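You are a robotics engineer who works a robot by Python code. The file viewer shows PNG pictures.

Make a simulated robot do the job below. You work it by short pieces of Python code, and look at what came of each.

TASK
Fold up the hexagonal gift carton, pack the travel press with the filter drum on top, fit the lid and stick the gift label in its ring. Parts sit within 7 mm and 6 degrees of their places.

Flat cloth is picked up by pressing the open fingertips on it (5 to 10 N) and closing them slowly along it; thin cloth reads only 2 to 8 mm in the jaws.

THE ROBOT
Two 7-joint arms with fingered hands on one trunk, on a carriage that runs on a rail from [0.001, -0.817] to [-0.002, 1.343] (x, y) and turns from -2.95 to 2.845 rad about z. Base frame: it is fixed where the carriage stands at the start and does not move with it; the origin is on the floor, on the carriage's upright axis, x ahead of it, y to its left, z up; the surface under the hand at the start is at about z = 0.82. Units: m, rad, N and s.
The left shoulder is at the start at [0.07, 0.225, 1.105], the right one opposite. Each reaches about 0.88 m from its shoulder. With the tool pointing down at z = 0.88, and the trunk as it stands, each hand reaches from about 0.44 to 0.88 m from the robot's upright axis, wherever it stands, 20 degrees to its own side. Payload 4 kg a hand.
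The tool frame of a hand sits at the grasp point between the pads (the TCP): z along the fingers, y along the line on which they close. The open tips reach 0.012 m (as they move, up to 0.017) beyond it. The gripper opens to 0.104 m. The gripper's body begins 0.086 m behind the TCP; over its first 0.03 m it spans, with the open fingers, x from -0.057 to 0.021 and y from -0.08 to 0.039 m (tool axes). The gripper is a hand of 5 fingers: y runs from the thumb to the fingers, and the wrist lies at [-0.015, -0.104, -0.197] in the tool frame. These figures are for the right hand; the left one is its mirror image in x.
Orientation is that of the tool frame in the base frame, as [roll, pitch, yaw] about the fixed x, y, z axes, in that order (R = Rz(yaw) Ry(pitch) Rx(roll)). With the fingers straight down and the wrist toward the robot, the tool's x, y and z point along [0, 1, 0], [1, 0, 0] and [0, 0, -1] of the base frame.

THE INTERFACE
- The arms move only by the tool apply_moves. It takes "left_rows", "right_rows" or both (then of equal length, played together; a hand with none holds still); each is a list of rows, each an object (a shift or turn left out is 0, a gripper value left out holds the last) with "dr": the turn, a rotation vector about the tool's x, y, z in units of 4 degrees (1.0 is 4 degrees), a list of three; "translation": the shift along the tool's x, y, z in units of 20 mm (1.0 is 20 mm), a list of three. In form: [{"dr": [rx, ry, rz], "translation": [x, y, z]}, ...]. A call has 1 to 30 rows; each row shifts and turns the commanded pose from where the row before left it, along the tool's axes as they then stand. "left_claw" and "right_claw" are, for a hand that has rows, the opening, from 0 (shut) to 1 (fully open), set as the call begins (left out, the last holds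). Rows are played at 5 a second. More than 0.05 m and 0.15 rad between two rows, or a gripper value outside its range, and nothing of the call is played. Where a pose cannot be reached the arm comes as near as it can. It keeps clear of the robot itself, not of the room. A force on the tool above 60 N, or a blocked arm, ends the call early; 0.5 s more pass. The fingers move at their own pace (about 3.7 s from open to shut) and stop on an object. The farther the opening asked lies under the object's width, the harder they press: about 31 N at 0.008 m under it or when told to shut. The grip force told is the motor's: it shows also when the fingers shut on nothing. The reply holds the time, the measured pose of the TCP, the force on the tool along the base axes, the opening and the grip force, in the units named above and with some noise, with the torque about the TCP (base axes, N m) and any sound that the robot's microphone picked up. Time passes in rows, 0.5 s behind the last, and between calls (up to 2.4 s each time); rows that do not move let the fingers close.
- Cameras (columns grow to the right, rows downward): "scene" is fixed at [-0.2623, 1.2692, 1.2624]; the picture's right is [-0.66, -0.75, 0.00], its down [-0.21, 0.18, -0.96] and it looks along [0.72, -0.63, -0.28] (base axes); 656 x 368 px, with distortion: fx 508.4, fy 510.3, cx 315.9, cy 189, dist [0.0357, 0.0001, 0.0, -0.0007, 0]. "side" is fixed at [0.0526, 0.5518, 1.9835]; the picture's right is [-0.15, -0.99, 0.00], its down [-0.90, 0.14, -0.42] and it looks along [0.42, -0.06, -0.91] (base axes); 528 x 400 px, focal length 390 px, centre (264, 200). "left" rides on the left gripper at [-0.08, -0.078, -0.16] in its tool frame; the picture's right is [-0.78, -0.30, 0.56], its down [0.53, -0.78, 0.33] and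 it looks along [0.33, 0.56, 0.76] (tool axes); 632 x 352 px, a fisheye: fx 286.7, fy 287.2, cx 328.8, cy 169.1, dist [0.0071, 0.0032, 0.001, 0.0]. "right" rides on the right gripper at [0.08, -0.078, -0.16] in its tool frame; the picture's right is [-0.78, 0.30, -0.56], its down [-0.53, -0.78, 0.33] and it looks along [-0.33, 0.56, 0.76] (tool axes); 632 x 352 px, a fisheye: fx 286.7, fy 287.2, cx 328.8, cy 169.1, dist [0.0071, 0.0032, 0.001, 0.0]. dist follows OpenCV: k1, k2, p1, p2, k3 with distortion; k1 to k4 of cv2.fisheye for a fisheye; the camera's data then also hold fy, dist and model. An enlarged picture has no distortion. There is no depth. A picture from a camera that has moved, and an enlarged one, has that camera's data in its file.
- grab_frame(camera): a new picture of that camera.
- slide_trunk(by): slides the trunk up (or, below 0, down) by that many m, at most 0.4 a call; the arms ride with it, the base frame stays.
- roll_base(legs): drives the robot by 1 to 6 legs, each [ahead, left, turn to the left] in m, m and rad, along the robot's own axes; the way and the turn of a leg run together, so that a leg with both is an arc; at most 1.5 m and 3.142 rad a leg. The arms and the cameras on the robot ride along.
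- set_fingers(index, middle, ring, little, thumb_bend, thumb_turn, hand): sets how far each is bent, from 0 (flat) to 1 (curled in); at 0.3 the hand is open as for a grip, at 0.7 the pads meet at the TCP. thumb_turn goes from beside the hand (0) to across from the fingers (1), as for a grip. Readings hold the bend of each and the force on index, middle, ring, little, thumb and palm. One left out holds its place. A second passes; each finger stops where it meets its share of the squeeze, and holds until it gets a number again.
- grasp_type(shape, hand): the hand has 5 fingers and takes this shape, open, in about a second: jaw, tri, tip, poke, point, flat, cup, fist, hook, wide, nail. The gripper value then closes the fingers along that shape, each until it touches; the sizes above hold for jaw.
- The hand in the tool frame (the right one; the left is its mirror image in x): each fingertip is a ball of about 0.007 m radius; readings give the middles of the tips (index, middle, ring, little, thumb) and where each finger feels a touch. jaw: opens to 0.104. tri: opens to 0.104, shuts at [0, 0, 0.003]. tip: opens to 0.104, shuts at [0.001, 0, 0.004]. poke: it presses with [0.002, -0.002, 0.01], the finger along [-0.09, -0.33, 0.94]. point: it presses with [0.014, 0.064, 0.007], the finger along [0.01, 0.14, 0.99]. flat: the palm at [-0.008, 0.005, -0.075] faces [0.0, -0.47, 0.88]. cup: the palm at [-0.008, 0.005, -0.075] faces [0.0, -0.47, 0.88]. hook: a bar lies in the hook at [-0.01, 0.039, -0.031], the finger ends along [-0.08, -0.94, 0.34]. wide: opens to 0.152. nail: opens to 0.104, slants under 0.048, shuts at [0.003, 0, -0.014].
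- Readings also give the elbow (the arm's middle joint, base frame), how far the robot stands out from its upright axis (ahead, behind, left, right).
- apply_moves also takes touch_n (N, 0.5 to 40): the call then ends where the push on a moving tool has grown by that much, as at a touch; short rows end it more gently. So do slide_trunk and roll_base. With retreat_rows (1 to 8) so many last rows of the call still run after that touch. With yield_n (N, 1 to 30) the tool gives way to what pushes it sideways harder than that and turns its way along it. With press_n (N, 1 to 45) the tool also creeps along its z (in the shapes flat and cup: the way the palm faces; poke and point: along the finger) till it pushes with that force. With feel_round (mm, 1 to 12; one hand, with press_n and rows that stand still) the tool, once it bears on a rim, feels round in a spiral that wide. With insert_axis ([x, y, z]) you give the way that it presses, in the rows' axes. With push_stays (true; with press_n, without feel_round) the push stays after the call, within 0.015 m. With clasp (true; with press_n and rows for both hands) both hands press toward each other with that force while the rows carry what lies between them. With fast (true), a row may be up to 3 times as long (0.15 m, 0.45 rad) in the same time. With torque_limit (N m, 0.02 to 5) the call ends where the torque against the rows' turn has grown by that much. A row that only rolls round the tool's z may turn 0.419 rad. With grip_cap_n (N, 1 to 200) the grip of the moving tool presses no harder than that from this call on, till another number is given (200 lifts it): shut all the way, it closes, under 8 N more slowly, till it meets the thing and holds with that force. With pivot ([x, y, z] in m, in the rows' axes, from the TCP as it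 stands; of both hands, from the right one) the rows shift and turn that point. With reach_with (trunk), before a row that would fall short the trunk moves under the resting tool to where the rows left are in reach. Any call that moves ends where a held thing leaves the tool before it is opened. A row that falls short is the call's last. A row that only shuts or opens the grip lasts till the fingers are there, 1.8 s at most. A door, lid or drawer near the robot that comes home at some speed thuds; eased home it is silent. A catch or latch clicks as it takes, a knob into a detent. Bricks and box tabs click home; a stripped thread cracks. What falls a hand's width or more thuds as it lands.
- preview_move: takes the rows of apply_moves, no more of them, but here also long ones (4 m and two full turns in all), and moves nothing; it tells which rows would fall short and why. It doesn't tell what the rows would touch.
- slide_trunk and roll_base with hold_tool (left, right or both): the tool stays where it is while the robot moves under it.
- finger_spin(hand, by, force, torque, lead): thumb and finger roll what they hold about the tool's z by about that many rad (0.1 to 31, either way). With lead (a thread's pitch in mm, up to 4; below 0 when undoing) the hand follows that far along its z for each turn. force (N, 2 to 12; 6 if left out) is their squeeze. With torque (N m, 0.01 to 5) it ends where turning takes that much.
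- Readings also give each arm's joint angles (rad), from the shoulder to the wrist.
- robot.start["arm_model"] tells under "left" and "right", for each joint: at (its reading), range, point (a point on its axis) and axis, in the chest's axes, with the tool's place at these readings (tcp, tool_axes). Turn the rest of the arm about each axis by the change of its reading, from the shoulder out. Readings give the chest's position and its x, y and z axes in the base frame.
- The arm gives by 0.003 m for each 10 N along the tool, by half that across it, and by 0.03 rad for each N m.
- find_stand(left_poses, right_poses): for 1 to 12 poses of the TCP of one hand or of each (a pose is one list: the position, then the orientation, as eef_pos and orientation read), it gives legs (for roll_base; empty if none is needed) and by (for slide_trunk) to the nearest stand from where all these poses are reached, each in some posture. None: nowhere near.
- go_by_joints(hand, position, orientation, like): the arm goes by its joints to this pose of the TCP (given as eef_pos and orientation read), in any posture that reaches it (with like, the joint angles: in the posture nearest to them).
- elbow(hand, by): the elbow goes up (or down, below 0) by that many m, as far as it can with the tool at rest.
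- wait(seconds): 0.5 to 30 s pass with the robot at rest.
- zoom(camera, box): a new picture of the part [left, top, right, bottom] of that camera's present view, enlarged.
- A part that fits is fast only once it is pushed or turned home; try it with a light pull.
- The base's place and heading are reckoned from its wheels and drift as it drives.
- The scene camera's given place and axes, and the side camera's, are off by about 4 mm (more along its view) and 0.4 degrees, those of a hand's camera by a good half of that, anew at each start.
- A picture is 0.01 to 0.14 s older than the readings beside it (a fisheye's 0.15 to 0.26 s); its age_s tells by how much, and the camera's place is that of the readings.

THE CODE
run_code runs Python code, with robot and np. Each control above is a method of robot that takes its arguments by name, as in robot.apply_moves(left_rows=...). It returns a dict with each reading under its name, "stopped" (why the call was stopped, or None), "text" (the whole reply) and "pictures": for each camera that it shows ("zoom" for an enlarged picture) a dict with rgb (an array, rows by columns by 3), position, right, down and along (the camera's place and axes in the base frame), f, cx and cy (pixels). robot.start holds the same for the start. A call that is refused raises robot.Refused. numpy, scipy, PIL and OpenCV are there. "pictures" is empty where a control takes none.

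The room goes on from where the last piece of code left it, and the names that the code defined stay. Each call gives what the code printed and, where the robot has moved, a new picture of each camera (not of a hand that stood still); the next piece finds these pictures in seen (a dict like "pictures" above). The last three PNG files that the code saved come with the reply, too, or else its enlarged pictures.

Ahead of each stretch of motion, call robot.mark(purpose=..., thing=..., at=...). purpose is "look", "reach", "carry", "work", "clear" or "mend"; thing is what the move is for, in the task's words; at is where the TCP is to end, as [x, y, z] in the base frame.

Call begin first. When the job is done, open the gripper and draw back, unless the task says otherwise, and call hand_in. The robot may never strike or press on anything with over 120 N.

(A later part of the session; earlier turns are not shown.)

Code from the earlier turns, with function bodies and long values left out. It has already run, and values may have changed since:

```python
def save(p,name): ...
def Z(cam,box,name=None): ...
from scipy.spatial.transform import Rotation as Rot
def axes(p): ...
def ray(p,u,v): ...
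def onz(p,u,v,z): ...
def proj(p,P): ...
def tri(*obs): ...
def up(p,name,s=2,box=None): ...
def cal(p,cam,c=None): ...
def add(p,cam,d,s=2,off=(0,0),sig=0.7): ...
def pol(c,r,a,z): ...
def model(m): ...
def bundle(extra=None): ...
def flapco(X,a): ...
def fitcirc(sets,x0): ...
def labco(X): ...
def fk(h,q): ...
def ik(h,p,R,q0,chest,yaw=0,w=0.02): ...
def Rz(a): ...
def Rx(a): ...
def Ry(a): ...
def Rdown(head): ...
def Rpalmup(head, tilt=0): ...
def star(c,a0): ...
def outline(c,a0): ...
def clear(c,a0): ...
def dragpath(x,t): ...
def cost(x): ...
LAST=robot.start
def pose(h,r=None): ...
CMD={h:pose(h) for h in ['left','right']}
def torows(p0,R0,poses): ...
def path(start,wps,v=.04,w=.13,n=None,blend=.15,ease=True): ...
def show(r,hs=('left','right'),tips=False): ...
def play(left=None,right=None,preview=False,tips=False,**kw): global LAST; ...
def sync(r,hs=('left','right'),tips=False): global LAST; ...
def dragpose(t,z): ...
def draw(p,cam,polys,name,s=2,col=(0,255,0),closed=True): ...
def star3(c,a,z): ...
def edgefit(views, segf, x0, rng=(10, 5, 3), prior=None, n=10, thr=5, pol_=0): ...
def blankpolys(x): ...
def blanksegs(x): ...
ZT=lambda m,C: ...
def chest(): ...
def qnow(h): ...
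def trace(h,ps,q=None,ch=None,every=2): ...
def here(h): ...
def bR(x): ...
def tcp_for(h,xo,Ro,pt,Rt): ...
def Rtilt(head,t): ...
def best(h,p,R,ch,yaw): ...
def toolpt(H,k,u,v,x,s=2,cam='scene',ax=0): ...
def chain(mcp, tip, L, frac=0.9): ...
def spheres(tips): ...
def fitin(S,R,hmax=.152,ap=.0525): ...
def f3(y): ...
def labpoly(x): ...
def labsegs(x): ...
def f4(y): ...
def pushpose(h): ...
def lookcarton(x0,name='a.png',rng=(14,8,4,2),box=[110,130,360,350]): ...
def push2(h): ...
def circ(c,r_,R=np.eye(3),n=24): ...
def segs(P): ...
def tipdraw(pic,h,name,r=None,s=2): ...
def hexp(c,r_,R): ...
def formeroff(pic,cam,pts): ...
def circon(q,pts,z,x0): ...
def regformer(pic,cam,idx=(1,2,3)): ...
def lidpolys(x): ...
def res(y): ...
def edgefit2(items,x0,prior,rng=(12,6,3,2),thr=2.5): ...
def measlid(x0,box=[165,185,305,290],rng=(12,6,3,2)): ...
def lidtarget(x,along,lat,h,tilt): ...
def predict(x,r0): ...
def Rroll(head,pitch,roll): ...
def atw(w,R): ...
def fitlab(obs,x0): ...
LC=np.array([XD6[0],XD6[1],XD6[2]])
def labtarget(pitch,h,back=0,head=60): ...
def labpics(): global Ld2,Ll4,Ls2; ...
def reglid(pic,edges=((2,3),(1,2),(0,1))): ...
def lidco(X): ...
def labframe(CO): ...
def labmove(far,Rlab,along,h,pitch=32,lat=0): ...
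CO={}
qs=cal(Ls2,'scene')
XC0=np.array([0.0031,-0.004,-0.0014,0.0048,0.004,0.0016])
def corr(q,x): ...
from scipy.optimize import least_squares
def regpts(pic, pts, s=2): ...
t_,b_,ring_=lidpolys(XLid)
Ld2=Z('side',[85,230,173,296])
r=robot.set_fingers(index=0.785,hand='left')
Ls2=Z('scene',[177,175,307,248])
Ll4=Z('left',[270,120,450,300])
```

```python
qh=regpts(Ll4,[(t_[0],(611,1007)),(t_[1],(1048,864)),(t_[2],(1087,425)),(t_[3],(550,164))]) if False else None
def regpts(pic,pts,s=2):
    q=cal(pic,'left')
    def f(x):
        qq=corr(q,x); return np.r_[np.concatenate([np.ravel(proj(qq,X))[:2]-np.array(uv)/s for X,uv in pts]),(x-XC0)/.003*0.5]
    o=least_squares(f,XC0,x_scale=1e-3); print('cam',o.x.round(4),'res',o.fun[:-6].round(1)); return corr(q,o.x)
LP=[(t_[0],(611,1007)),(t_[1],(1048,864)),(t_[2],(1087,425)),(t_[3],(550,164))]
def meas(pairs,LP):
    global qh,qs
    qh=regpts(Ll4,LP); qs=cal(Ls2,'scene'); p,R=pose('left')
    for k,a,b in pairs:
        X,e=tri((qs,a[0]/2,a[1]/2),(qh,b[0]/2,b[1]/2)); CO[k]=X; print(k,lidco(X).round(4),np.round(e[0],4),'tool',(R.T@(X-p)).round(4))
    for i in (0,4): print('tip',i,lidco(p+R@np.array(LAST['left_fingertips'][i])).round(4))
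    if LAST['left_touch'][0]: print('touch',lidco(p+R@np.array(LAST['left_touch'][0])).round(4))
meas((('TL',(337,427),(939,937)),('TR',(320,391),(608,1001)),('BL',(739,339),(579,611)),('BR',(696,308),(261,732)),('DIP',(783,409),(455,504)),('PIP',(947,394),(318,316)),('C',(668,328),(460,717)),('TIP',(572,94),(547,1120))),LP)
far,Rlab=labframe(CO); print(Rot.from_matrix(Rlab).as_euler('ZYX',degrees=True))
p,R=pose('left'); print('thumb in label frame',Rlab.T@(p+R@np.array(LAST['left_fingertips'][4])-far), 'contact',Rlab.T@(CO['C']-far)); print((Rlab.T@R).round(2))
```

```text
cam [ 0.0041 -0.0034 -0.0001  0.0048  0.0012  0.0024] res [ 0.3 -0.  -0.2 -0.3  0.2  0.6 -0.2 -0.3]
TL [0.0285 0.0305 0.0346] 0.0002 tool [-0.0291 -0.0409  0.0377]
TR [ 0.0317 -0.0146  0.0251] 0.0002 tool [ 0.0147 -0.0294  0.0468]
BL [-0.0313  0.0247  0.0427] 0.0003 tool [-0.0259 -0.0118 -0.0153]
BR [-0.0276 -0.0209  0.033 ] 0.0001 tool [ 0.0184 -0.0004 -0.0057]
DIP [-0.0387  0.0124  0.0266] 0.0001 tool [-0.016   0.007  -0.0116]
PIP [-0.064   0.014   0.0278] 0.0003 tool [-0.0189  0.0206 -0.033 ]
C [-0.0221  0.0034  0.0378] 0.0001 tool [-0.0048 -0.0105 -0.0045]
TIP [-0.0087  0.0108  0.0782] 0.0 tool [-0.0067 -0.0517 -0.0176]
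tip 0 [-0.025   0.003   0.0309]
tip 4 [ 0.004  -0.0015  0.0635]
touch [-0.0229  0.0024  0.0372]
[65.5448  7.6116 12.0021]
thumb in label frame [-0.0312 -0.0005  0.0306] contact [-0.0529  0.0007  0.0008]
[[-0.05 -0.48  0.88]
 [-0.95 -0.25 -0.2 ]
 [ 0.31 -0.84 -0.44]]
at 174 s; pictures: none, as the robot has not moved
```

```python
r=robot.set_fingers(index=0.815,thumb_turn=0.975,hand='left'); sync(r,['left'],tips=True)
Ls2=Z('scene',[177,175,307,248]); Ll4=Z('left',[260,120,460,320]); up(Ls2,'a.png'); up(Ll4,'b.png')
```

```text
t 174.4 stopped None | chest axes: [[1.0, 0.0007, 0.0], [-0.0007, 1.0, 0.0], [0.0, 0.0, 1.0]]
   left_mean force [-0.03, -0.04, -0.1]
   left_touch [[-0.0034, -0.0116, -0.0109], None, None, None, None]
   right_mean force [-0.25, 0.13, 0.29]
  left [0.382  0.8531 0.9998] [-2.201 -0.117 -0.466] F [-0.4, -1.0, 0.5] T [0.0, -0.01, 0.03] open 0.0257 grip 0.6 ff [0.9, 0.0, 0.0, 0.0, 0.0, 0.0]
     q [1.063, 1.676, -1.59, 1.66, 1.293, -0.822, -1.866] elbow [0.0512, 0.7425, 1.3603]
     tips [[-0.0056, -0.0081, -0.0071], [0.0084, -0.0017, -0.0592], [0.0249, -0.0042, -0.0664], [0.0359, -0.0062, -0.0711], [-0.0028, -0.0475, 0.003]] bend [0.77, 1.0, 1.0, 1.0, 0.42, 0.97]
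  chest [-0.0005, 0.1779, 1.3549] [0.0009, 0.1807, -0.004]
at 174 s; pictures: scene, left, side, a.png, b.png
```

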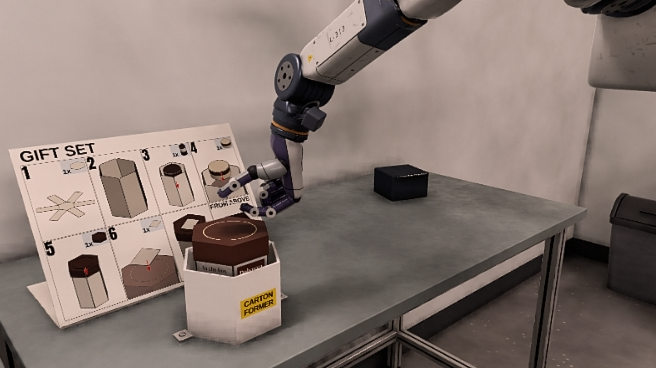

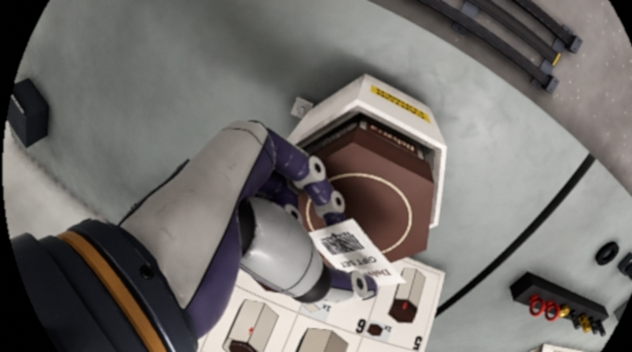

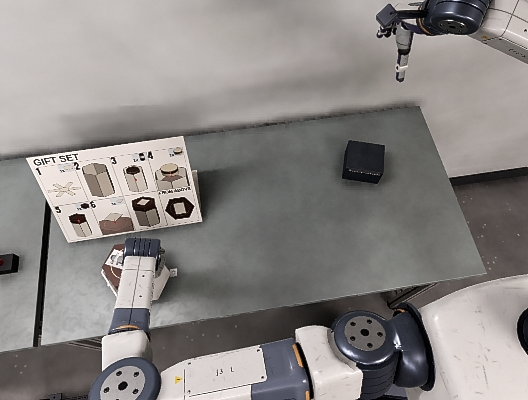

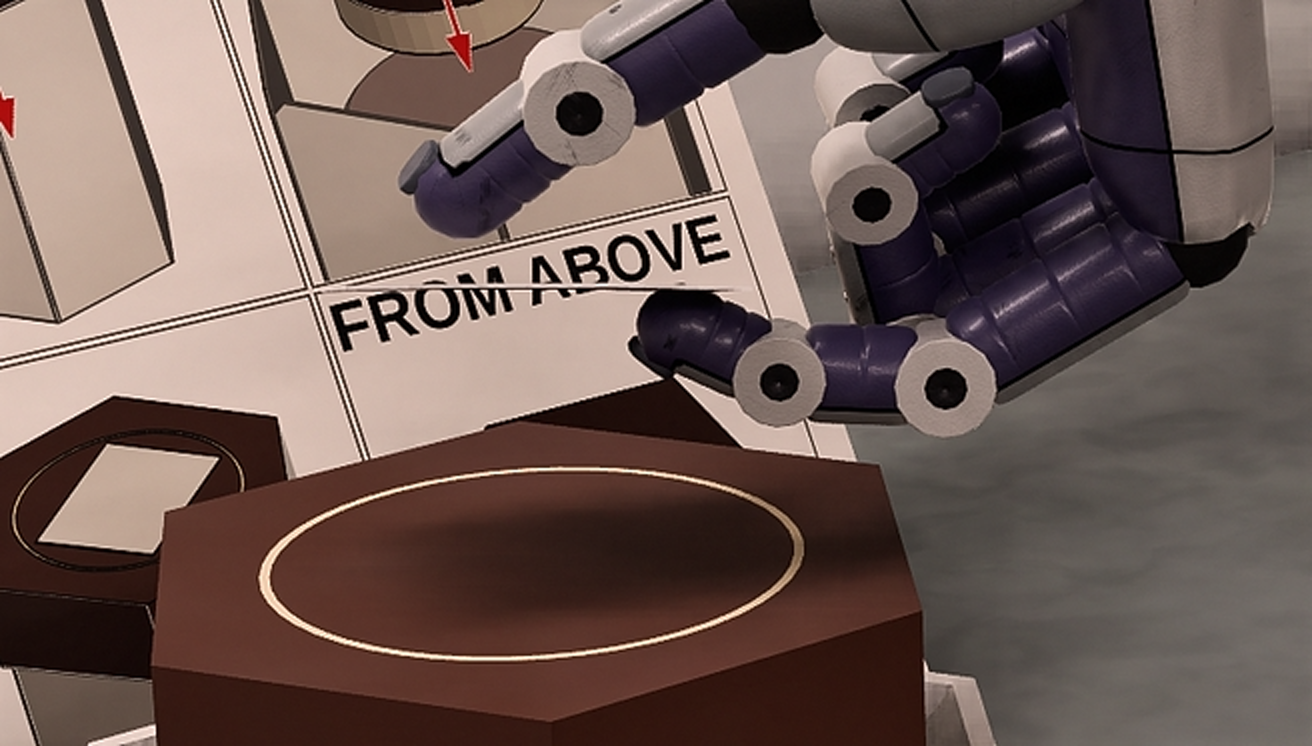

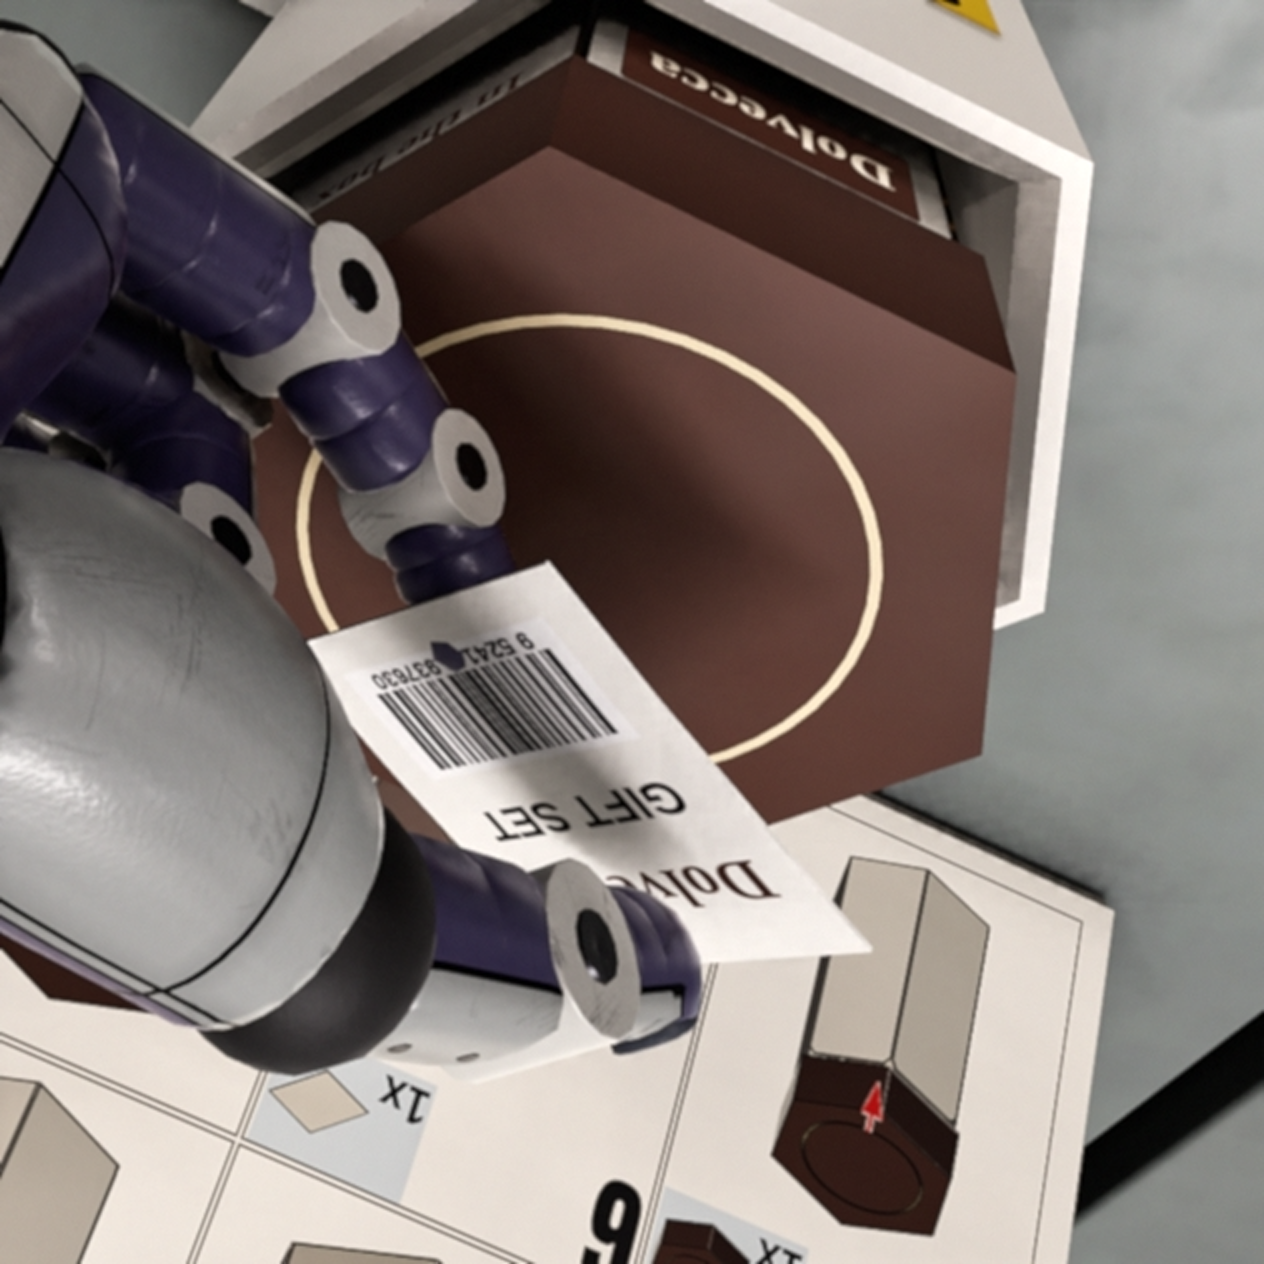

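```python
LP=[(t_[1],(981,754)),(t_[2],(1016,373)),(t_[3],(549,146))]
meas((('DIP',(779,382),(471,463)),('PIP',(945,388),(358,283)),('C',(685,288),(448,655))),LP)
def onplane(q,u,v,o,n):
    a,d=ray(q,u/2,v/2); return a+d*((o-a)@n)/(d@n)
o,d1=ray(qs,330/2,290/2); _,d2=ray(qs,750/2,288/2); n=np.cross(d1,d2); n/=np.linalg.norm(n); n*=np.sign(n[2])
for k,uv in (('TL',(873,952)),('BL',(550,561)),('BR',(307,640)),('TE',(703,962))):
    CO[k]=onplane(qh,*uv,o,n); print(k,lidco(CO[k]).round(4))
print('len',np.linalg.norm(CO['TL']-CO['BL']),'wid',np.linalg.norm(CO['BR']-CO['BL']))
CO['TR']=CO['TL']+CO['BR']-CO['BL']
far,Rlab=labframe(CO); print(Rot.from_matrix(Rlab).as_euler('ZYX',degrees=True))
p,R=pose('left'); TH=p+R@np.array(LAST['left_fingertips'][4]); IX=p+R@np.array(LAST['left_fingertips'][0])
for k,X in (('thumb',TH),('index',IX),('C',CO['C']),('DIP',CO['DIP']),('PIP',CO['PIP'])): print(k,(Rlab.T@(X-far)).round(4))
for sl in (28,32,36):
  for ro in (0,6):
    Rt=Rz(60)@Ry(sl)@Rx(ro); D=Rt@Rlab.T
    print('slope',sl,'roll',ro,{k:(Rz(-60)@D@(X-TH)+[0,0,.0075]).round(4) for k,X in (('index',IX),('C',CO['C']),('DIP',CO['DIP']),('PIP',CO['PIP']),('far',far))})
    R2=D@R; p2=LC+Rz(60)@[0.018,0,0.0075]+D@(p-TH); print((Rz(-60)@R2).round(2)[:,2]); trace('left',path((p,R),[(p2,R2)],n=7),every=9)
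```

```text
cam [ 0.0042 -0.0035  0.      0.0049  0.0024  0.0023] res [ 0.1 -0.3 -0.   0.5 -0.1 -0.2]
DIP [-0.0382  0.0137  0.0314] 0.0002 tool [-0.0166  0.0027 -0.0141]
PIP [-0.0635  0.0156  0.0294] 0.0002 tool [-0.0202  0.0188 -0.0335]
C [-0.0246  0.0032  0.0444] 0.0003 tool [-0.0039 -0.0143 -0.0104]
tip 0 [-0.0256  0.004   0.0373]
tip 4 [0.0057 0.006  0.0633]
touch [-0.0265  0.0023  0.0425]
TL [0.0267 0.0282 0.055 ]
BL [-0.0339  0.0244  0.0503]
BR [-0.0295 -0.0163  0.0376]
TE [0.0291 0.0045 0.0475]
len 0.06089240916818289 wid 0.0429175300124839
[64.0985 -4.519  17.3988]
thumb [-0.022   0.0048  0.0158]
index [-0.0553 -0.0021 -0.0067]
C [-0.0538 -0.0008  0.0003]
DIP [-0.0676  0.0066 -0.0146]
PIP [-0.0928  0.0101 -0.0157]
slope 28 roll 0 {'index': array([-0.04  , -0.0068,  0.0033]), 'C': array([-0.0354, -0.0056,  0.0087]), 'DIP': array([-0.0545,  0.0018,  0.0021]), 'PIP': array([-0.0773,  0.0054,  0.013 ]), 'far': array([ 0.012 , -0.0048, -0.0168])}
[ 0.39 -0.27 -0.88]
0 tcp [0.383 0.852 0.997] q [ 1.07  1.68 -1.59  1.63  1.39 -0.81 -1.95] err 0.0 elb [0.06 0.74 1.36] wr [0.34 0.79 1.15] cam [0.26 0.83 1.15]
6 tcp [0.393 0.845 0.969] q [ 1.06  1.5  -1.64  1.05  2.39 -1.12 -2.73] err 0.0 elb [0.11 0.74 1.33] wr [0.35 0.88 1.13] cam [0.27 0.91 1.1 ]
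slope 28 roll 6 {'index': array([-0.0403, -0.0044,  0.0028]), 'C': array([-0.0356, -0.0039,  0.0083]), 'DIP': array([-0.0544,  0.0049,  0.0024]), 'PIP': array([-0.077 ,  0.0086,  0.0136]), 'far': array([ 0.0118, -0.0031, -0.0171])}
[ 0.38 -0.21 -0.9 ]
0 tcp [0.383 0.853 0.997] q [ 1.07  1.67 -1.59  1.63  1.39 -0.82 -1.95] err 0.0 elb [0.06 0.74 1.36] wr [0.34 0.79 1.15] cam [0.26 0.83 1.15]
6 tcp [0.39  0.846 0.968] q [ 1.06  1.48 -1.6   1.04  2.25 -1.18 -2.67] err 0.0 elb [0.11 0.74 1.33] wr [0.37 0.87 1.13] cam [0.28 0.91 1.12]
slope 32 roll 0 {'index': array([-0.0402, -0.0068,  0.0061]), 'C': array([-0.0352, -0.0056,  0.0112]), 'DIP': array([-0.0548,  0.0018,  0.0059]), 'PIP': array([-0.0767,  0.0054,  0.0184]), 'far': array([ 0.0103, -0.0048, -0.0175])}
[ 0.33 -0.27 -0.91]
0 tcp [0.383 0.852 0.998] q [ 1.07  1.68 -1.59  1.62  1.4  -0.82 -1.95] err 0.0 elb [0.06 0.74 1.36] wr [0.34 0.79 1.15] cam [0.26 0.83 1.15]
6 tcp [0.393 0.845 0.972] q [ 1.05  1.46 -1.62  0.96  2.42 -1.23 -2.74] err 0.0 elb [0.12 0.74 1.33] wr [0.36 0.89 1.13] cam [0.27 0.92 1.11]
slope 32 roll 6 {'index': array([-0.0405, -0.0044,  0.0056]), 'C': array([-0.0355, -0.0039,  0.0108]), 'DIP': array([-0.0546,  0.0049,  0.0062]), 'PIP': array([-0.0764,  0.0086,  0.019 ]), 'far': array([ 0.0101, -0.0031, -0.0179])}
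[ 0.32 -0.21 -0.93]
0 tcp [0.383 0.853 0.998] q [ 1.07  1.67 -1.59  1.62  1.4  -0.83 -1.95] err 0.0 elb [0.06 0.74 1.36] wr [0.35 0.79 1.15] cam [0.26 0.83 1.15]
6 tcp [0.39  0.846 0.971] q [ 1.06  1.43 -1.58  0.95  2.29 -1.28 -2.69] err 0.0 elb [0.13 0.74 1.32] wr [0.37 0.88 1.14] cam [0.28 0.92 1.12]
slope 36 roll 0 {'index': array([-0.0402, -0.0068,  0.0089]), 'C': array([-0.0348, -0.0056,  0.0136]), 'DIP': array([-0.0547,  0.0018,  0.0098]), 'PIP': array([-0.0758,  0.0054,  0.0237]), 'far': array([ 0.0085, -0.0048, -0.0182])}
[ 0.26 -0.27 -0.93]
0 tcp [0.383 0.852 0.998] q [ 1.07  1.67 -1.59  1.62  1.41 -0.82 -1.96] err 0.0 elb [0.06 0.74 1.36] wr [0.34 0.79 1.15] cam [0.26 0.83 1.15]
6 tcp [0.393 0.844 0.975] q [ 1.04  1.41 -1.59  0.85  2.44 -1.34 -2.75] err 0.0 elb [0.13 0.74 1.32] wr [0.36 0.89 1.13] cam [0.28 0.92 1.11]
slope 36 roll 6 {'index': array([-0.0405, -0.0044,  0.0084]), 'C': array([-0.0351, -0.0039,  0.0132]), 'DIP': array([-0.0545,  0.0049,  0.0101]), 'PIP': array([-0.0754,  0.0086,  0.0243]), 'far': array([ 0.0083, -0.0031, -0.0185])}
[ 0.25 -0.21 -0.95]
0 tcp [0.383 0.852 0.998] q [ 1.07  1.67 -1.59  1.62  1.4  -0.83 -1.96] err 0.0 elb [0.06 0.74 1.36] wr [0.35 0.79 1.15] cam [0.26 0.83 1.15]
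6 tcp [0.389 0.845 0.974] q [ 1.06  1.38 -1.57  0.84  2.31 -1.39 -2.71] err 0.0 elb [0.14 0.73 1.31] wr [0.38 0.89 1.14] cam [0.29 0.93 1.12]
at 174 s; pictures: none, as the robot has not moved
```

```python
p,R=here('left')
Rt=Rz(60)@Ry(41)@Rx(8); D=Rt@Rlab.T; R2=D@R
rel={k:(Rz(-60)@D@(X-TH)+[0,0,.0075]).round(4) for k,X in (('index',IX),('C',CO['C']),('DIP',CO['DIP']),('PIP',CO['PIP']))}; print(rel)
p2=LC+Rz(60)@[-0.0192,-0.0008,rel['C'][2]+0.007]+D@(p-CO['C'])
ps=path((p,R),[(p2,R2)],n=12)
pv=play(left=ps,preview=True)
robot.mark(purpose='carry',thing='gift label',at=[float(x) for x in p2])
r=play(left=ps,touch_n=3,tips=True)
Ls2=Z('scene',[177,185,297,253]); Ll4=Z('left',[260,120,460,320]); Ld2=Z('side',[85,230,173,296]); up(Ls2,'a.png'); up(Ll4,'b.png'); up(Ld2,'c.png')
```

```text
{'index': array([-0.0404, -0.0036,  0.0119]), 'C': array([-0.0346, -0.0034,  0.0162]), 'DIP': array([-0.054 ,  0.006 ,  0.0149]), 'PIP': array([-0.0734,  0.0097,  0.031 ])}
every row is in reach
left fingertips at the last pose, as now bent (base frame): [[0.382, 0.853, 0.992], [0.38, 0.841, 1.045], [0.394, 0.837, 1.055], [0.404, 0.835, 1.063], [0.398, 0.89, 0.988]]
left 12 rows; off by [ 0.0013 -0.0012  0.0002] 0.0037
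t 177.2 stopped None | chest axes: [[1.0, 0.0008, 0.0], [-0.0008, 1.0, 0.0], [0.0, 0.0, 1.0]]
   left_touch [[-0.0029, -0.012, -0.0103], None, None, None, None]
   left joints allow a turn about the tool's z of [0.524, -0.873]
  left [0.3858 0.843  0.9849] [-3.014 -0.214 -0.343] F [0.1, 0.3, 0.4] T [-0.04, -0.02, -0.01] open 0.0257 grip 0.3 ff [1.0, 0.1, 0.1, 0.0, 0.0, 0.0]
     q [1.063, 1.323, -1.515, 0.717, 2.267, -1.555, -2.717] elbow [0.1603, 0.7308, 1.3041]
     tips [[-0.0056, -0.0081, -0.0071], [0.0084, -0.0017, -0.0592], [0.0249, -0.0042, -0.0664], [0.0359, -0.0062, -0.0711], [-0.0028, -0.0475, 0.003]] bend [0.77, 1.0, 1.0, 1.0, 0.42, 0.97]
  chest [-0.0005, 0.178, 1.3549] [0.0009, 0.1807, -0.004]
at 177 s; pictures: scene, left, side, a.png, b.png, c.png
```

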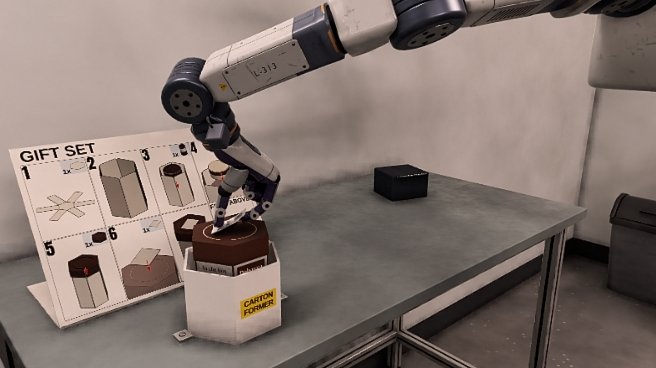

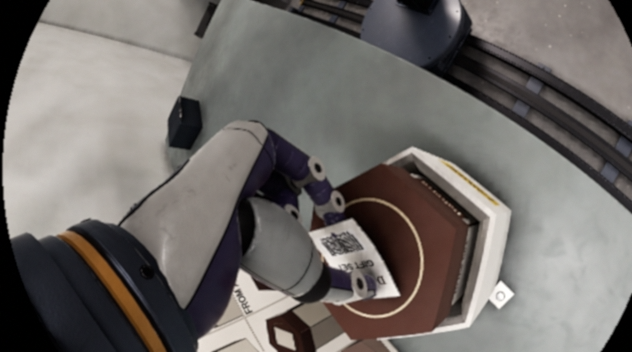

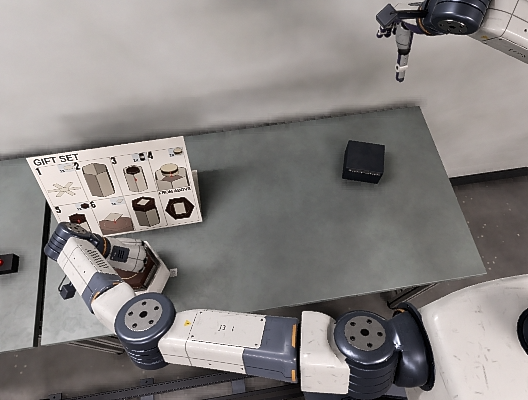

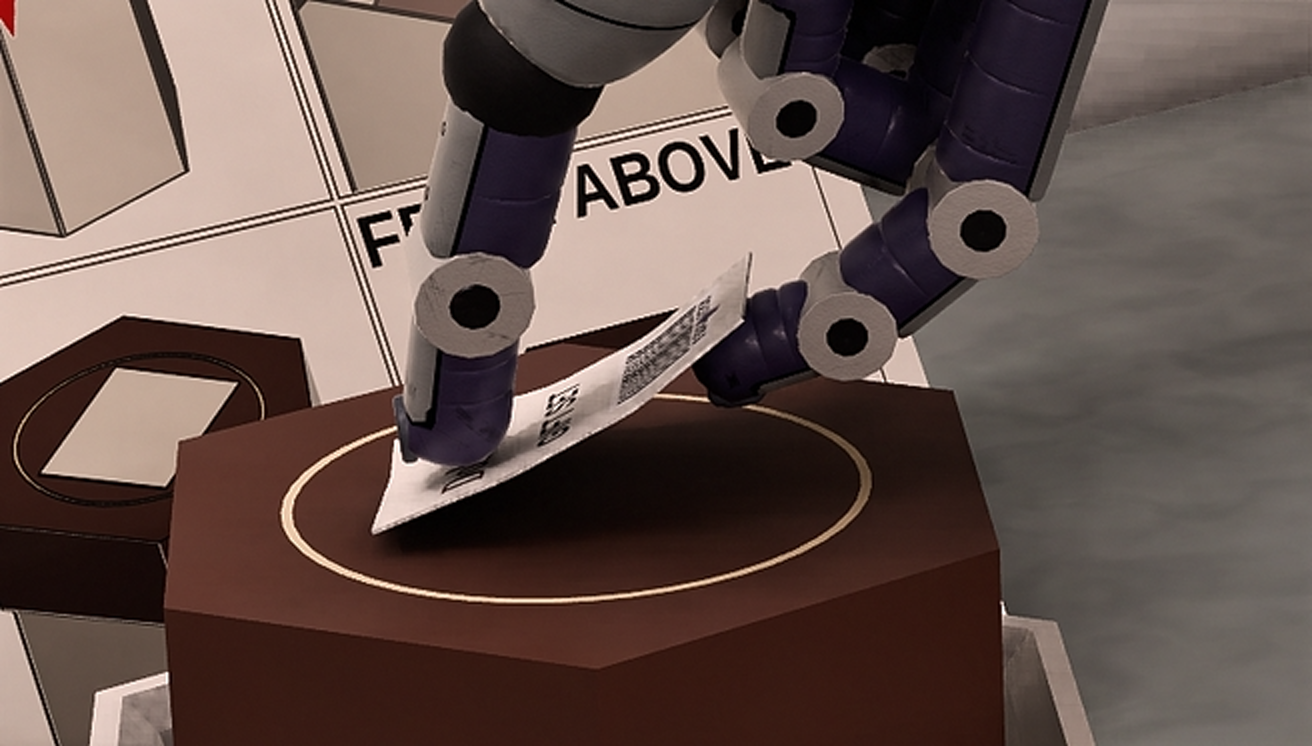

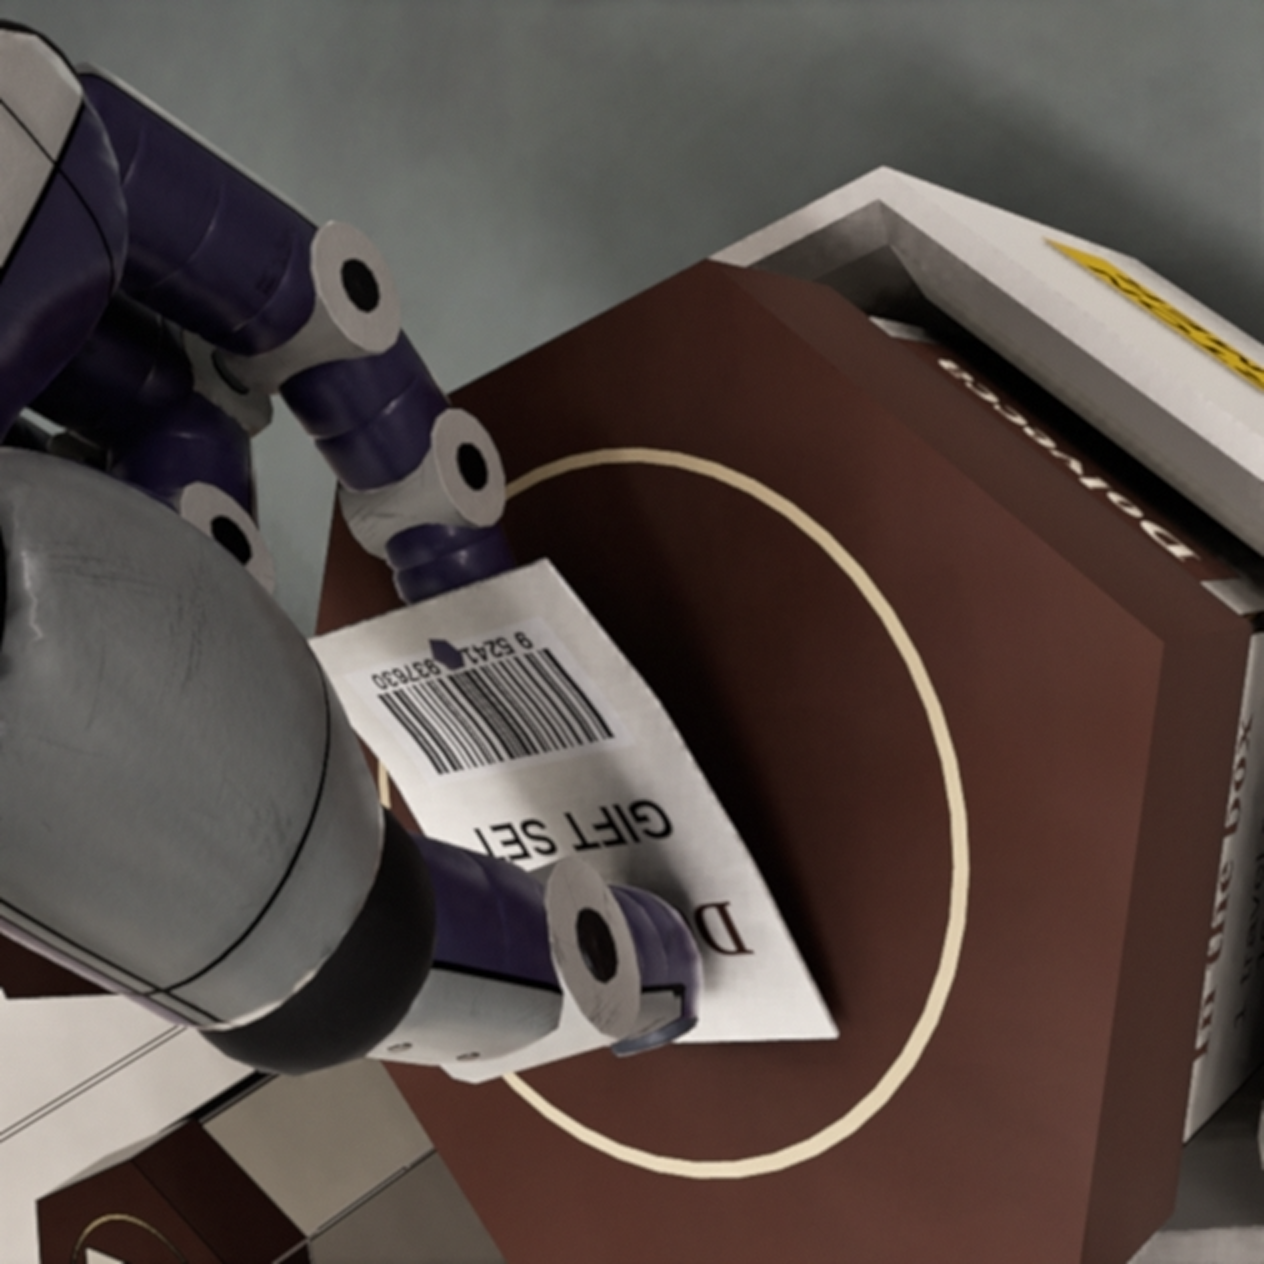

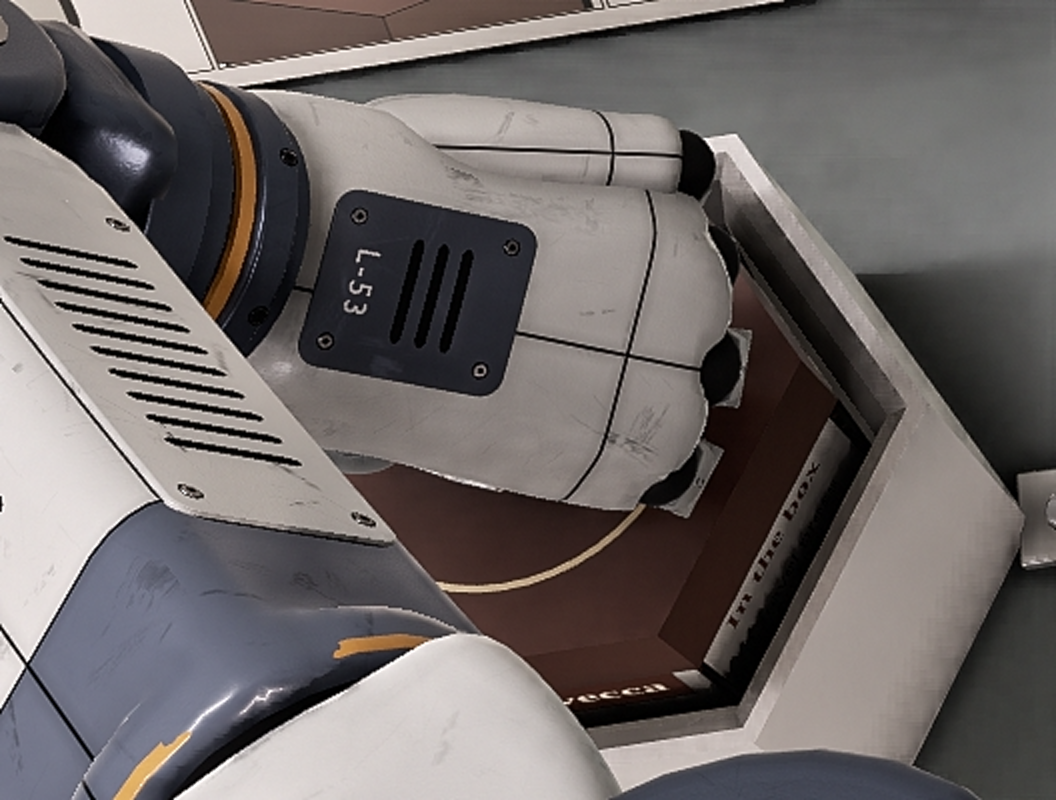

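```python
q0=corr(cal(Ll4,'left'),XC0)
for i,X in enumerate(t_): print(i,(np.ravel(proj(q0,X))*2).round(0))
# register on two lid corners and the ring
def regring(pic,pts,s=2,x0=None):
    q=cal(pic,'left'); x=XC0.copy() if x0 is None else x0
    import cv2
    from scipy.ndimage import map_coordinates
    im=pic['rgb'].astype(float); g=im[...,1]
    ang=np.linspace(0,2*np.pi,72,endpoint=False); RG=LC+0.0414*np.c_[np.cos(ang),np.sin(ang),0*ang]
    obs=[]
    for it,rg in enumerate((0,14,7,5)):
        if rg:
            qq=corr(q,x); U=np.array([np.ravel(proj(qq,X))[:2] for X in RG]); T=np.roll(U,-1,0)-np.roll(U,1,0); N=np.c_[-T[:,1],T[:,0]]; N/=np.linalg.norm(N,axis=1)[:,None]; obs=[]
            for i in range(len(U)):
                tt=np.arange(-rg-6,rg+6.1,.5); P=U[i]+tt[:,None]*N[i]
                if P.min()<0 or P[:,0].max()>=im.shape[1]-1 or P[:,1].max()>=im.shape[0]-1: continue
                v=map_coordinates(g,[P[:,1],P[:,0]],order=1); b=map_coordinates(im[...,2],[P[:,1],P[:,0]],order=1); j=v.argmax()
                if v[j]>130 and max(v[0],v[-1])<85 and b[j]<0.92*v[j]:
                    w=np.clip(v-100,0,None); obs.append((RG[i],U[i]+N[i]*(w@tt/w.sum()),N[i]))
        def f(x):
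            qq=corr(q,x)
            return np.r_[np.concatenate([np.ravel(proj(qq,X))[:2]-np.array(uv)/s for X,uv in pts]) if pts else [],[0.5*(np.ravel(proj(qq,X))[:2]-u)@n for X,u,n in obs],(x-XC0)/.003*0.5]
        o=least_squares(f,x,x_scale=1e-3,loss='soft_l1'); x=o.x
    print('cam',x.round(4),'n',len(obs),'rms',np.sqrt(np.mean(o.fun[:-6]**2)).round(2)); return corr(q,x)
def meas(pairs,LP):
    global qh,qs
    qh=regring(Ll4,LP); qs=cal(Ls2,'scene'); p,R=pose('left')
    for k,a,b in pairs:
        X,e=tri((qs,a[0]/2,a[1]/2),(qh,b[0]/2,b[1]/2)); CO[k]=X; print(k,lidco(X).round(4),np.round(e[0],4),'tool',(R.T@(X-p)).round(4))
    for i in (0,4): print('tip',i,lidco(p+R@np.array(LAST['left_fingertips'][i])).round(4))
meas((('TL',(372,533),(839,1037)),('BL',(744,320),(548,559)),('BR',(750,253),(308,639)),('C',(711,308),(447,654)),('DIP',(848,337),(471,463))),[(t_[3],(709,259)),(t_[2],(1164,642))])
TRg=onplane(qs,393,440,LC+[0,0,.0005],np.array([0,0,1.])); print('TR on lid',lidco(TRg).round(4))
for hh in (.0005,.0015): 
    E=onplane(qh,680,1043,LC+[0,0,hh],np.array([0,0,1.])); d=lidco(CO['TL'])-lidco(E); print('edge pt',lidco(E).round(4),'yaw',np.degrees(np.arctan2(-d[0],d[1])))
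d=lidco(CO['TL'])-lidco(TRg); print('yaw',np.degrees(np.arctan2(-d[0],d[1])),np.linalg.norm(d))
```

```text
0 [ 568. 1320.]
1 [1078. 1299.]
2 [1167.  627.]
3 [717. 254.]
4 [358. 444.]
5 [294. 886.]
cam [ 0.0041 -0.0028  0.0011  0.0044  0.0031 -0.0032] n 41 rms 0.34
TL [0.0292 0.0205 0.0039] 0.0 tool [-0.0216 -0.064   0.0122]
BL [-0.0234  0.021   0.032 ] 0.0 tool [-0.0253 -0.0164 -0.0238]
BR [-0.0267 -0.0206  0.028 ] 0.0001 tool [ 0.0132 -0.0043 -0.0127]
C [-0.0195 -0.0005  0.0267] 0.0004 tool [-0.0052 -0.0152 -0.0139]
DIP [-0.0389  0.0081  0.0242] 0.0002 tool [-0.0174  0.0022 -0.0163]
tip 0 [-0.0254 -0.0028  0.0191]
tip 4 [0.015  0.0007 0.0148]
TR on lid [ 0.0263 -0.026   0.0005]
edge pt [ 0.0278 -0.0024  0.0005] yaw -3.4675050632518363
edge pt [ 0.0277 -0.0017  0.0015] yaw -3.929212413354221
yaw -3.5953640472072244 0.04664409547853848
at 177 s; pictures: none, as the robot has not moved
```

```python
p,R=CMD['left']; pm,Rm=pose('left')
Cc=CO['C']+(p-pm)
Dz=Rz(2.7); R2=Dz@R; p1=Cc+Dz@(p-Cc)+Rz(60)@[0.0003,0.0003,-0.004]; p2=p1+[0,0,-0.007]
ps=path((p,R),[(p1,R2)],n=3)+path((p1,R2),[(p2,R2)],n=8,ease=False)
robot.mark(purpose='work',thing='gift label',at=[float(x) for x in p1+[0,0,-0.004]])
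r=play(left=ps,touch_n=3,tips=True)
Ls2=Z('scene',[177,185,297,253]); Ll4=Z('left',[260,140,460,340]); up(Ls2,'a.png'); up(Ll4,'b.png')
```

```text
left 11 rows; off by [0.0021 0.     0.0039] 0.004
t 179.5 stopped stopped in row 9 (left hand): the force on the tool changed by as much as was asked; the commanded pose now lies on the row's line, as far along as the tool got | stopped in row 9 (left hand): the force on the tool changed by as much as was asked; the commanded pose now lies on the row's line, as far along as the tool got
   left_touch [[-0.003, -0.0123, -0.0112], None, None, None, [-0.0084, -0.051, 0.0103]]
   left joints allow a turn about the tool's z of [0.524, -0.873]
   stopped in row 9 (left hand) the force on the tool changed by as much as was asked; the commanded pose now lies on the row's line, as far along as the tool got
  left [0.3873 0.8448 0.9776] [-3.012 -0.213 -0.293] F [1.1, 0.3, 2.1] T [0.07, -0.05, -0.04] open 0.0263 grip 0.6 ff [0.8, 0.0, 0.0, 0.0, 1.5, 0.1]
     q [1.035, 1.319, -1.508, 0.71, 2.293, -1.525, -2.693] elbow [0.1595, 0.7274, 1.3052]
     tips [[-0.0056, -0.0081, -0.0071], [0.0084, -0.0017, -0.0592], [0.0249, -0.0042, -0.0664], [0.0359, -0.0062, -0.0711], [-0.0046, -0.0474, 0.0028]] bend [0.77, 1.0, 1.0, 1.0, 0.43, 0.96]
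  chest [-0.0007, 0.1778, 1.3549] [0.0009, 0.1808, -0.004]
at 180 s; pictures: scene, left, side, a.png, b.png
```

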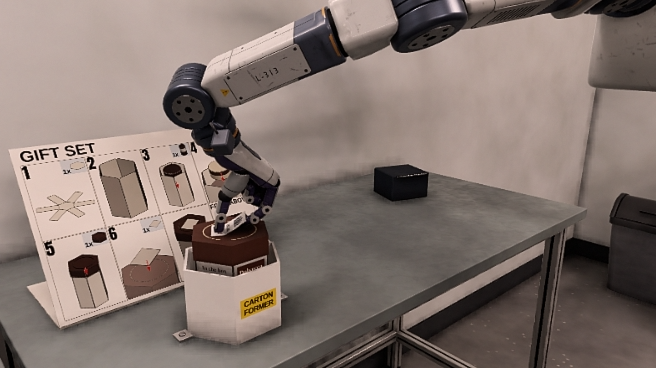

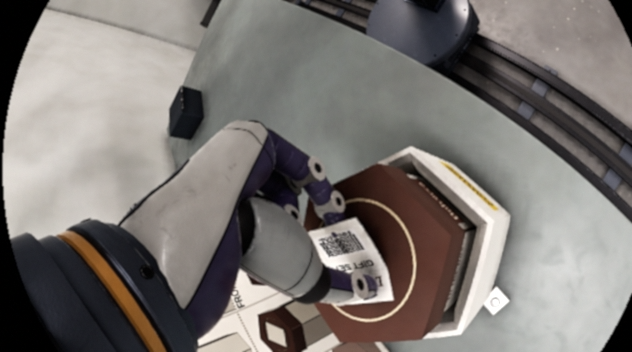

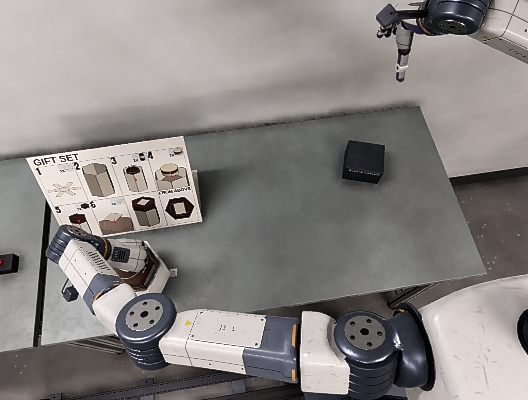

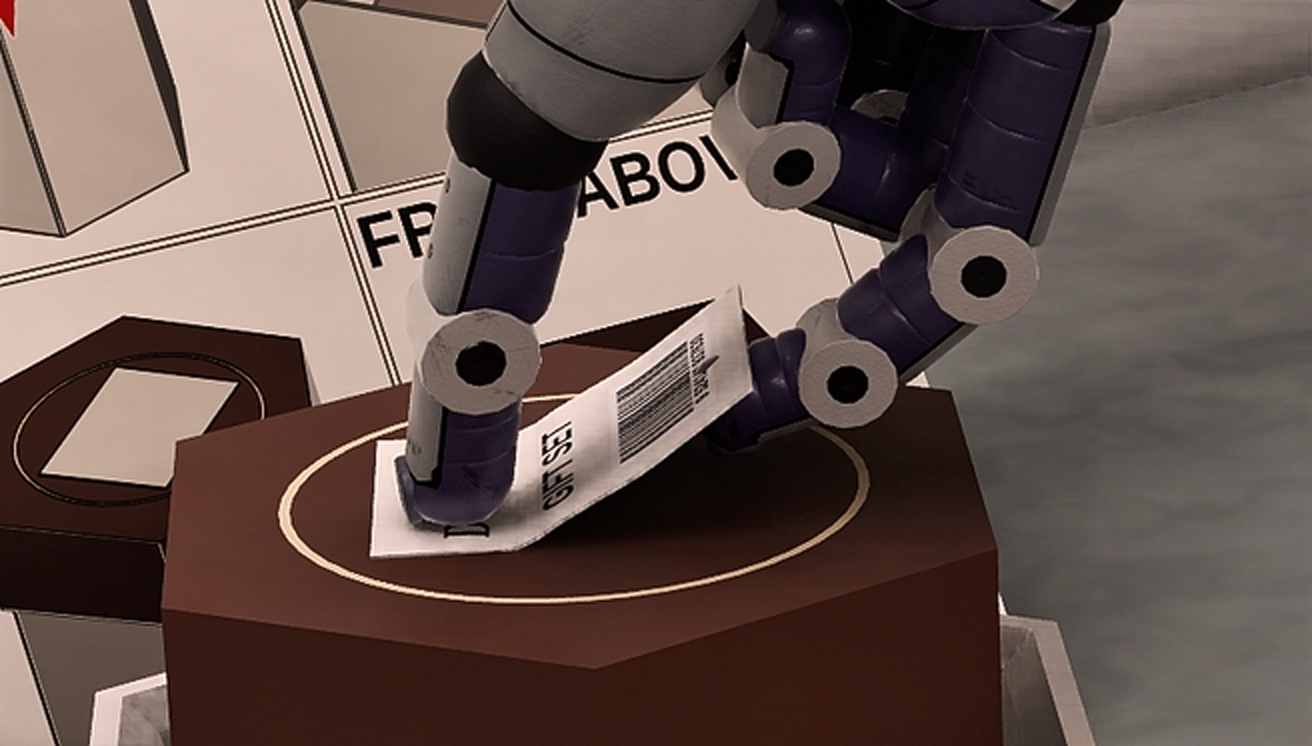

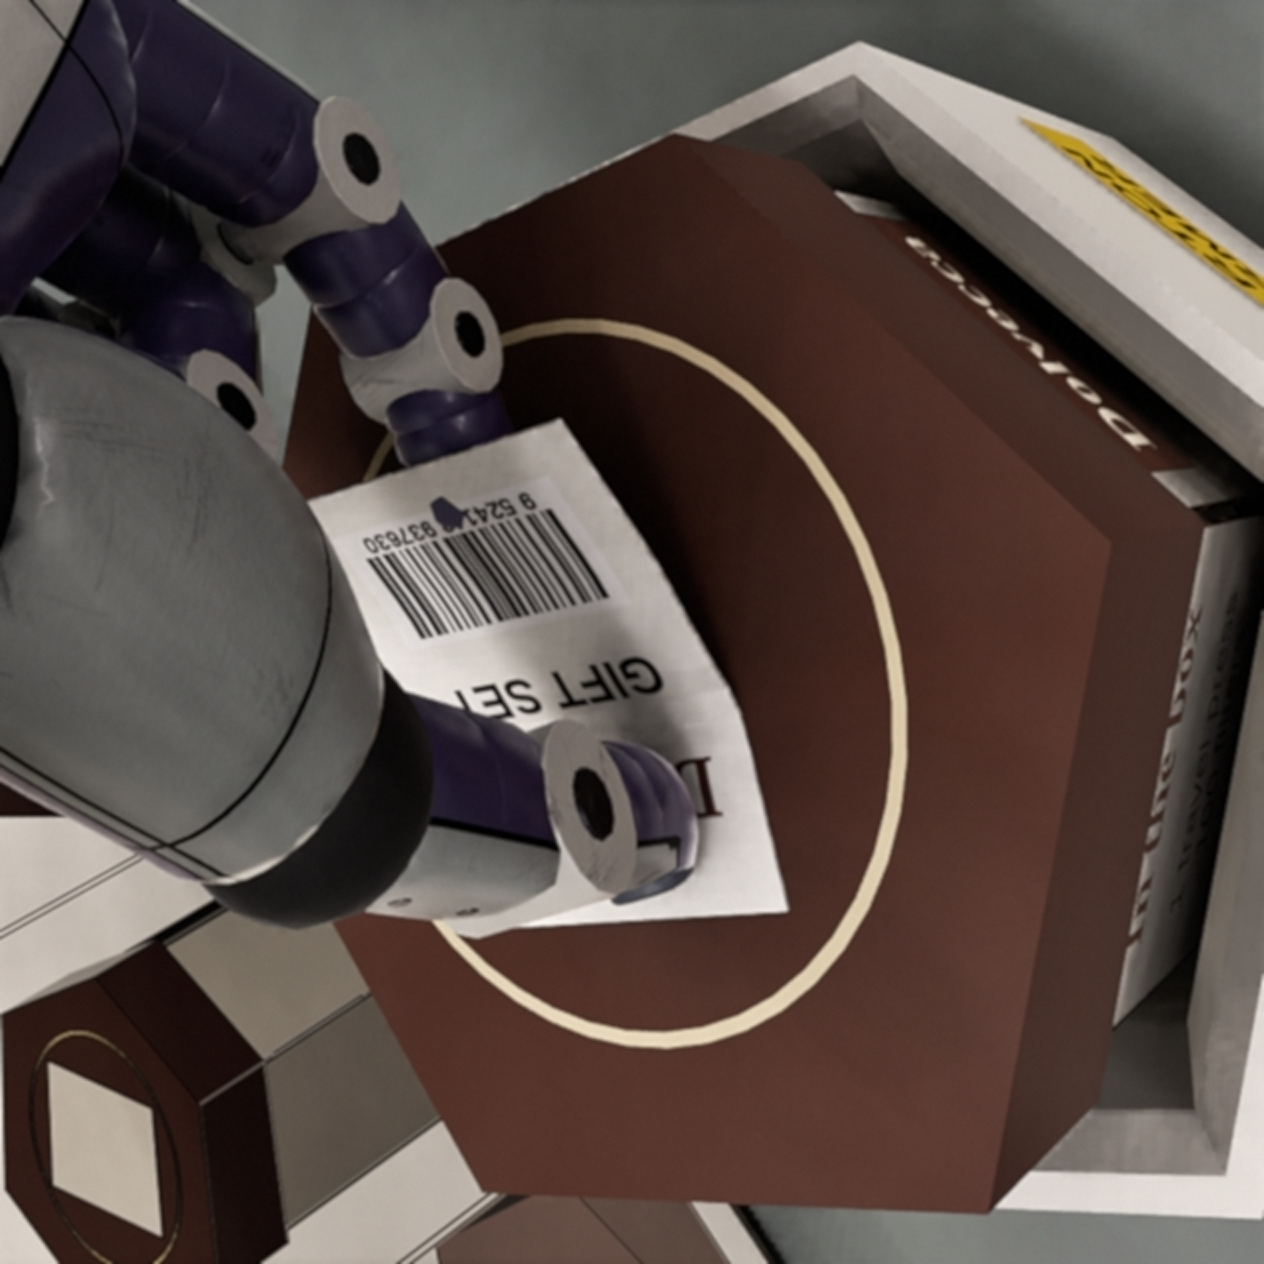

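```python
meas((('TL',(370,556),(788,911)),('K',(519,550),(741,712)),('BL',(753,386),(561,418)),('C',(708,364),(448,513))),[(t_[3],(672,133)),(t_[2],(1112,541)),(t_[1],(990,1213)),(t_[0],(483,1191))])
ez=np.array([0,0,1.]); o=LC+[0,0,.0006]
a,b=lidco(onplane(qs,370,555,o,ez)),lidco(onplane(qs,377,440,o,ez)); d=a-b; print('scene',a.round(4),b.round(4),np.degrees(np.arctan2(-d[0],d[1])))
a,b,c=[lidco(onplane(qh,*uv,o,ez)) for uv in ((788,911),(530,927),(741,712))]; d=a-b; e=a-c; print('hand',a.round(4),b.round(4),c.round(4),np.degrees(np.arctan2(-d[0],d[1])),np.degrees(np.arctan2(e[1],e[0])))
A=Z('scene',[222,205,272,243]); up(A,'a.png')
```

```text
cam [ 0.0035 -0.0024  0.0017  0.0029  0.0028  0.0048] n 39 rms 0.47
TL [0.0295 0.0204 0.0004] 0.0001 tool [-0.0183 -0.0634  0.0091]
K [0.009 0.021 0.   ] 0.0001 tool [-0.0235 -0.0439  0.0058]
BL [-0.0244  0.0233  0.023 ] 0.0002 tool [-0.0283 -0.0153 -0.0227]
C [-0.0192  0.001   0.0188] 0.0002 tool [-0.0069 -0.0141 -0.0139]
tip 0 [-0.0235 -0.0029  0.0118]
tip 4 [0.0161 0.0044 0.0074]
scene [0.0297 0.0204 0.0006] [ 0.0286 -0.0261  0.0006] -1.25850515094699
hand [0.0294 0.0205 0.0006] [ 0.0285 -0.016   0.0006] [0.0089 0.0213 0.0006] -1.4105930026230549 -2.3083933506183865
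at 180 s; pictures: a.png
```

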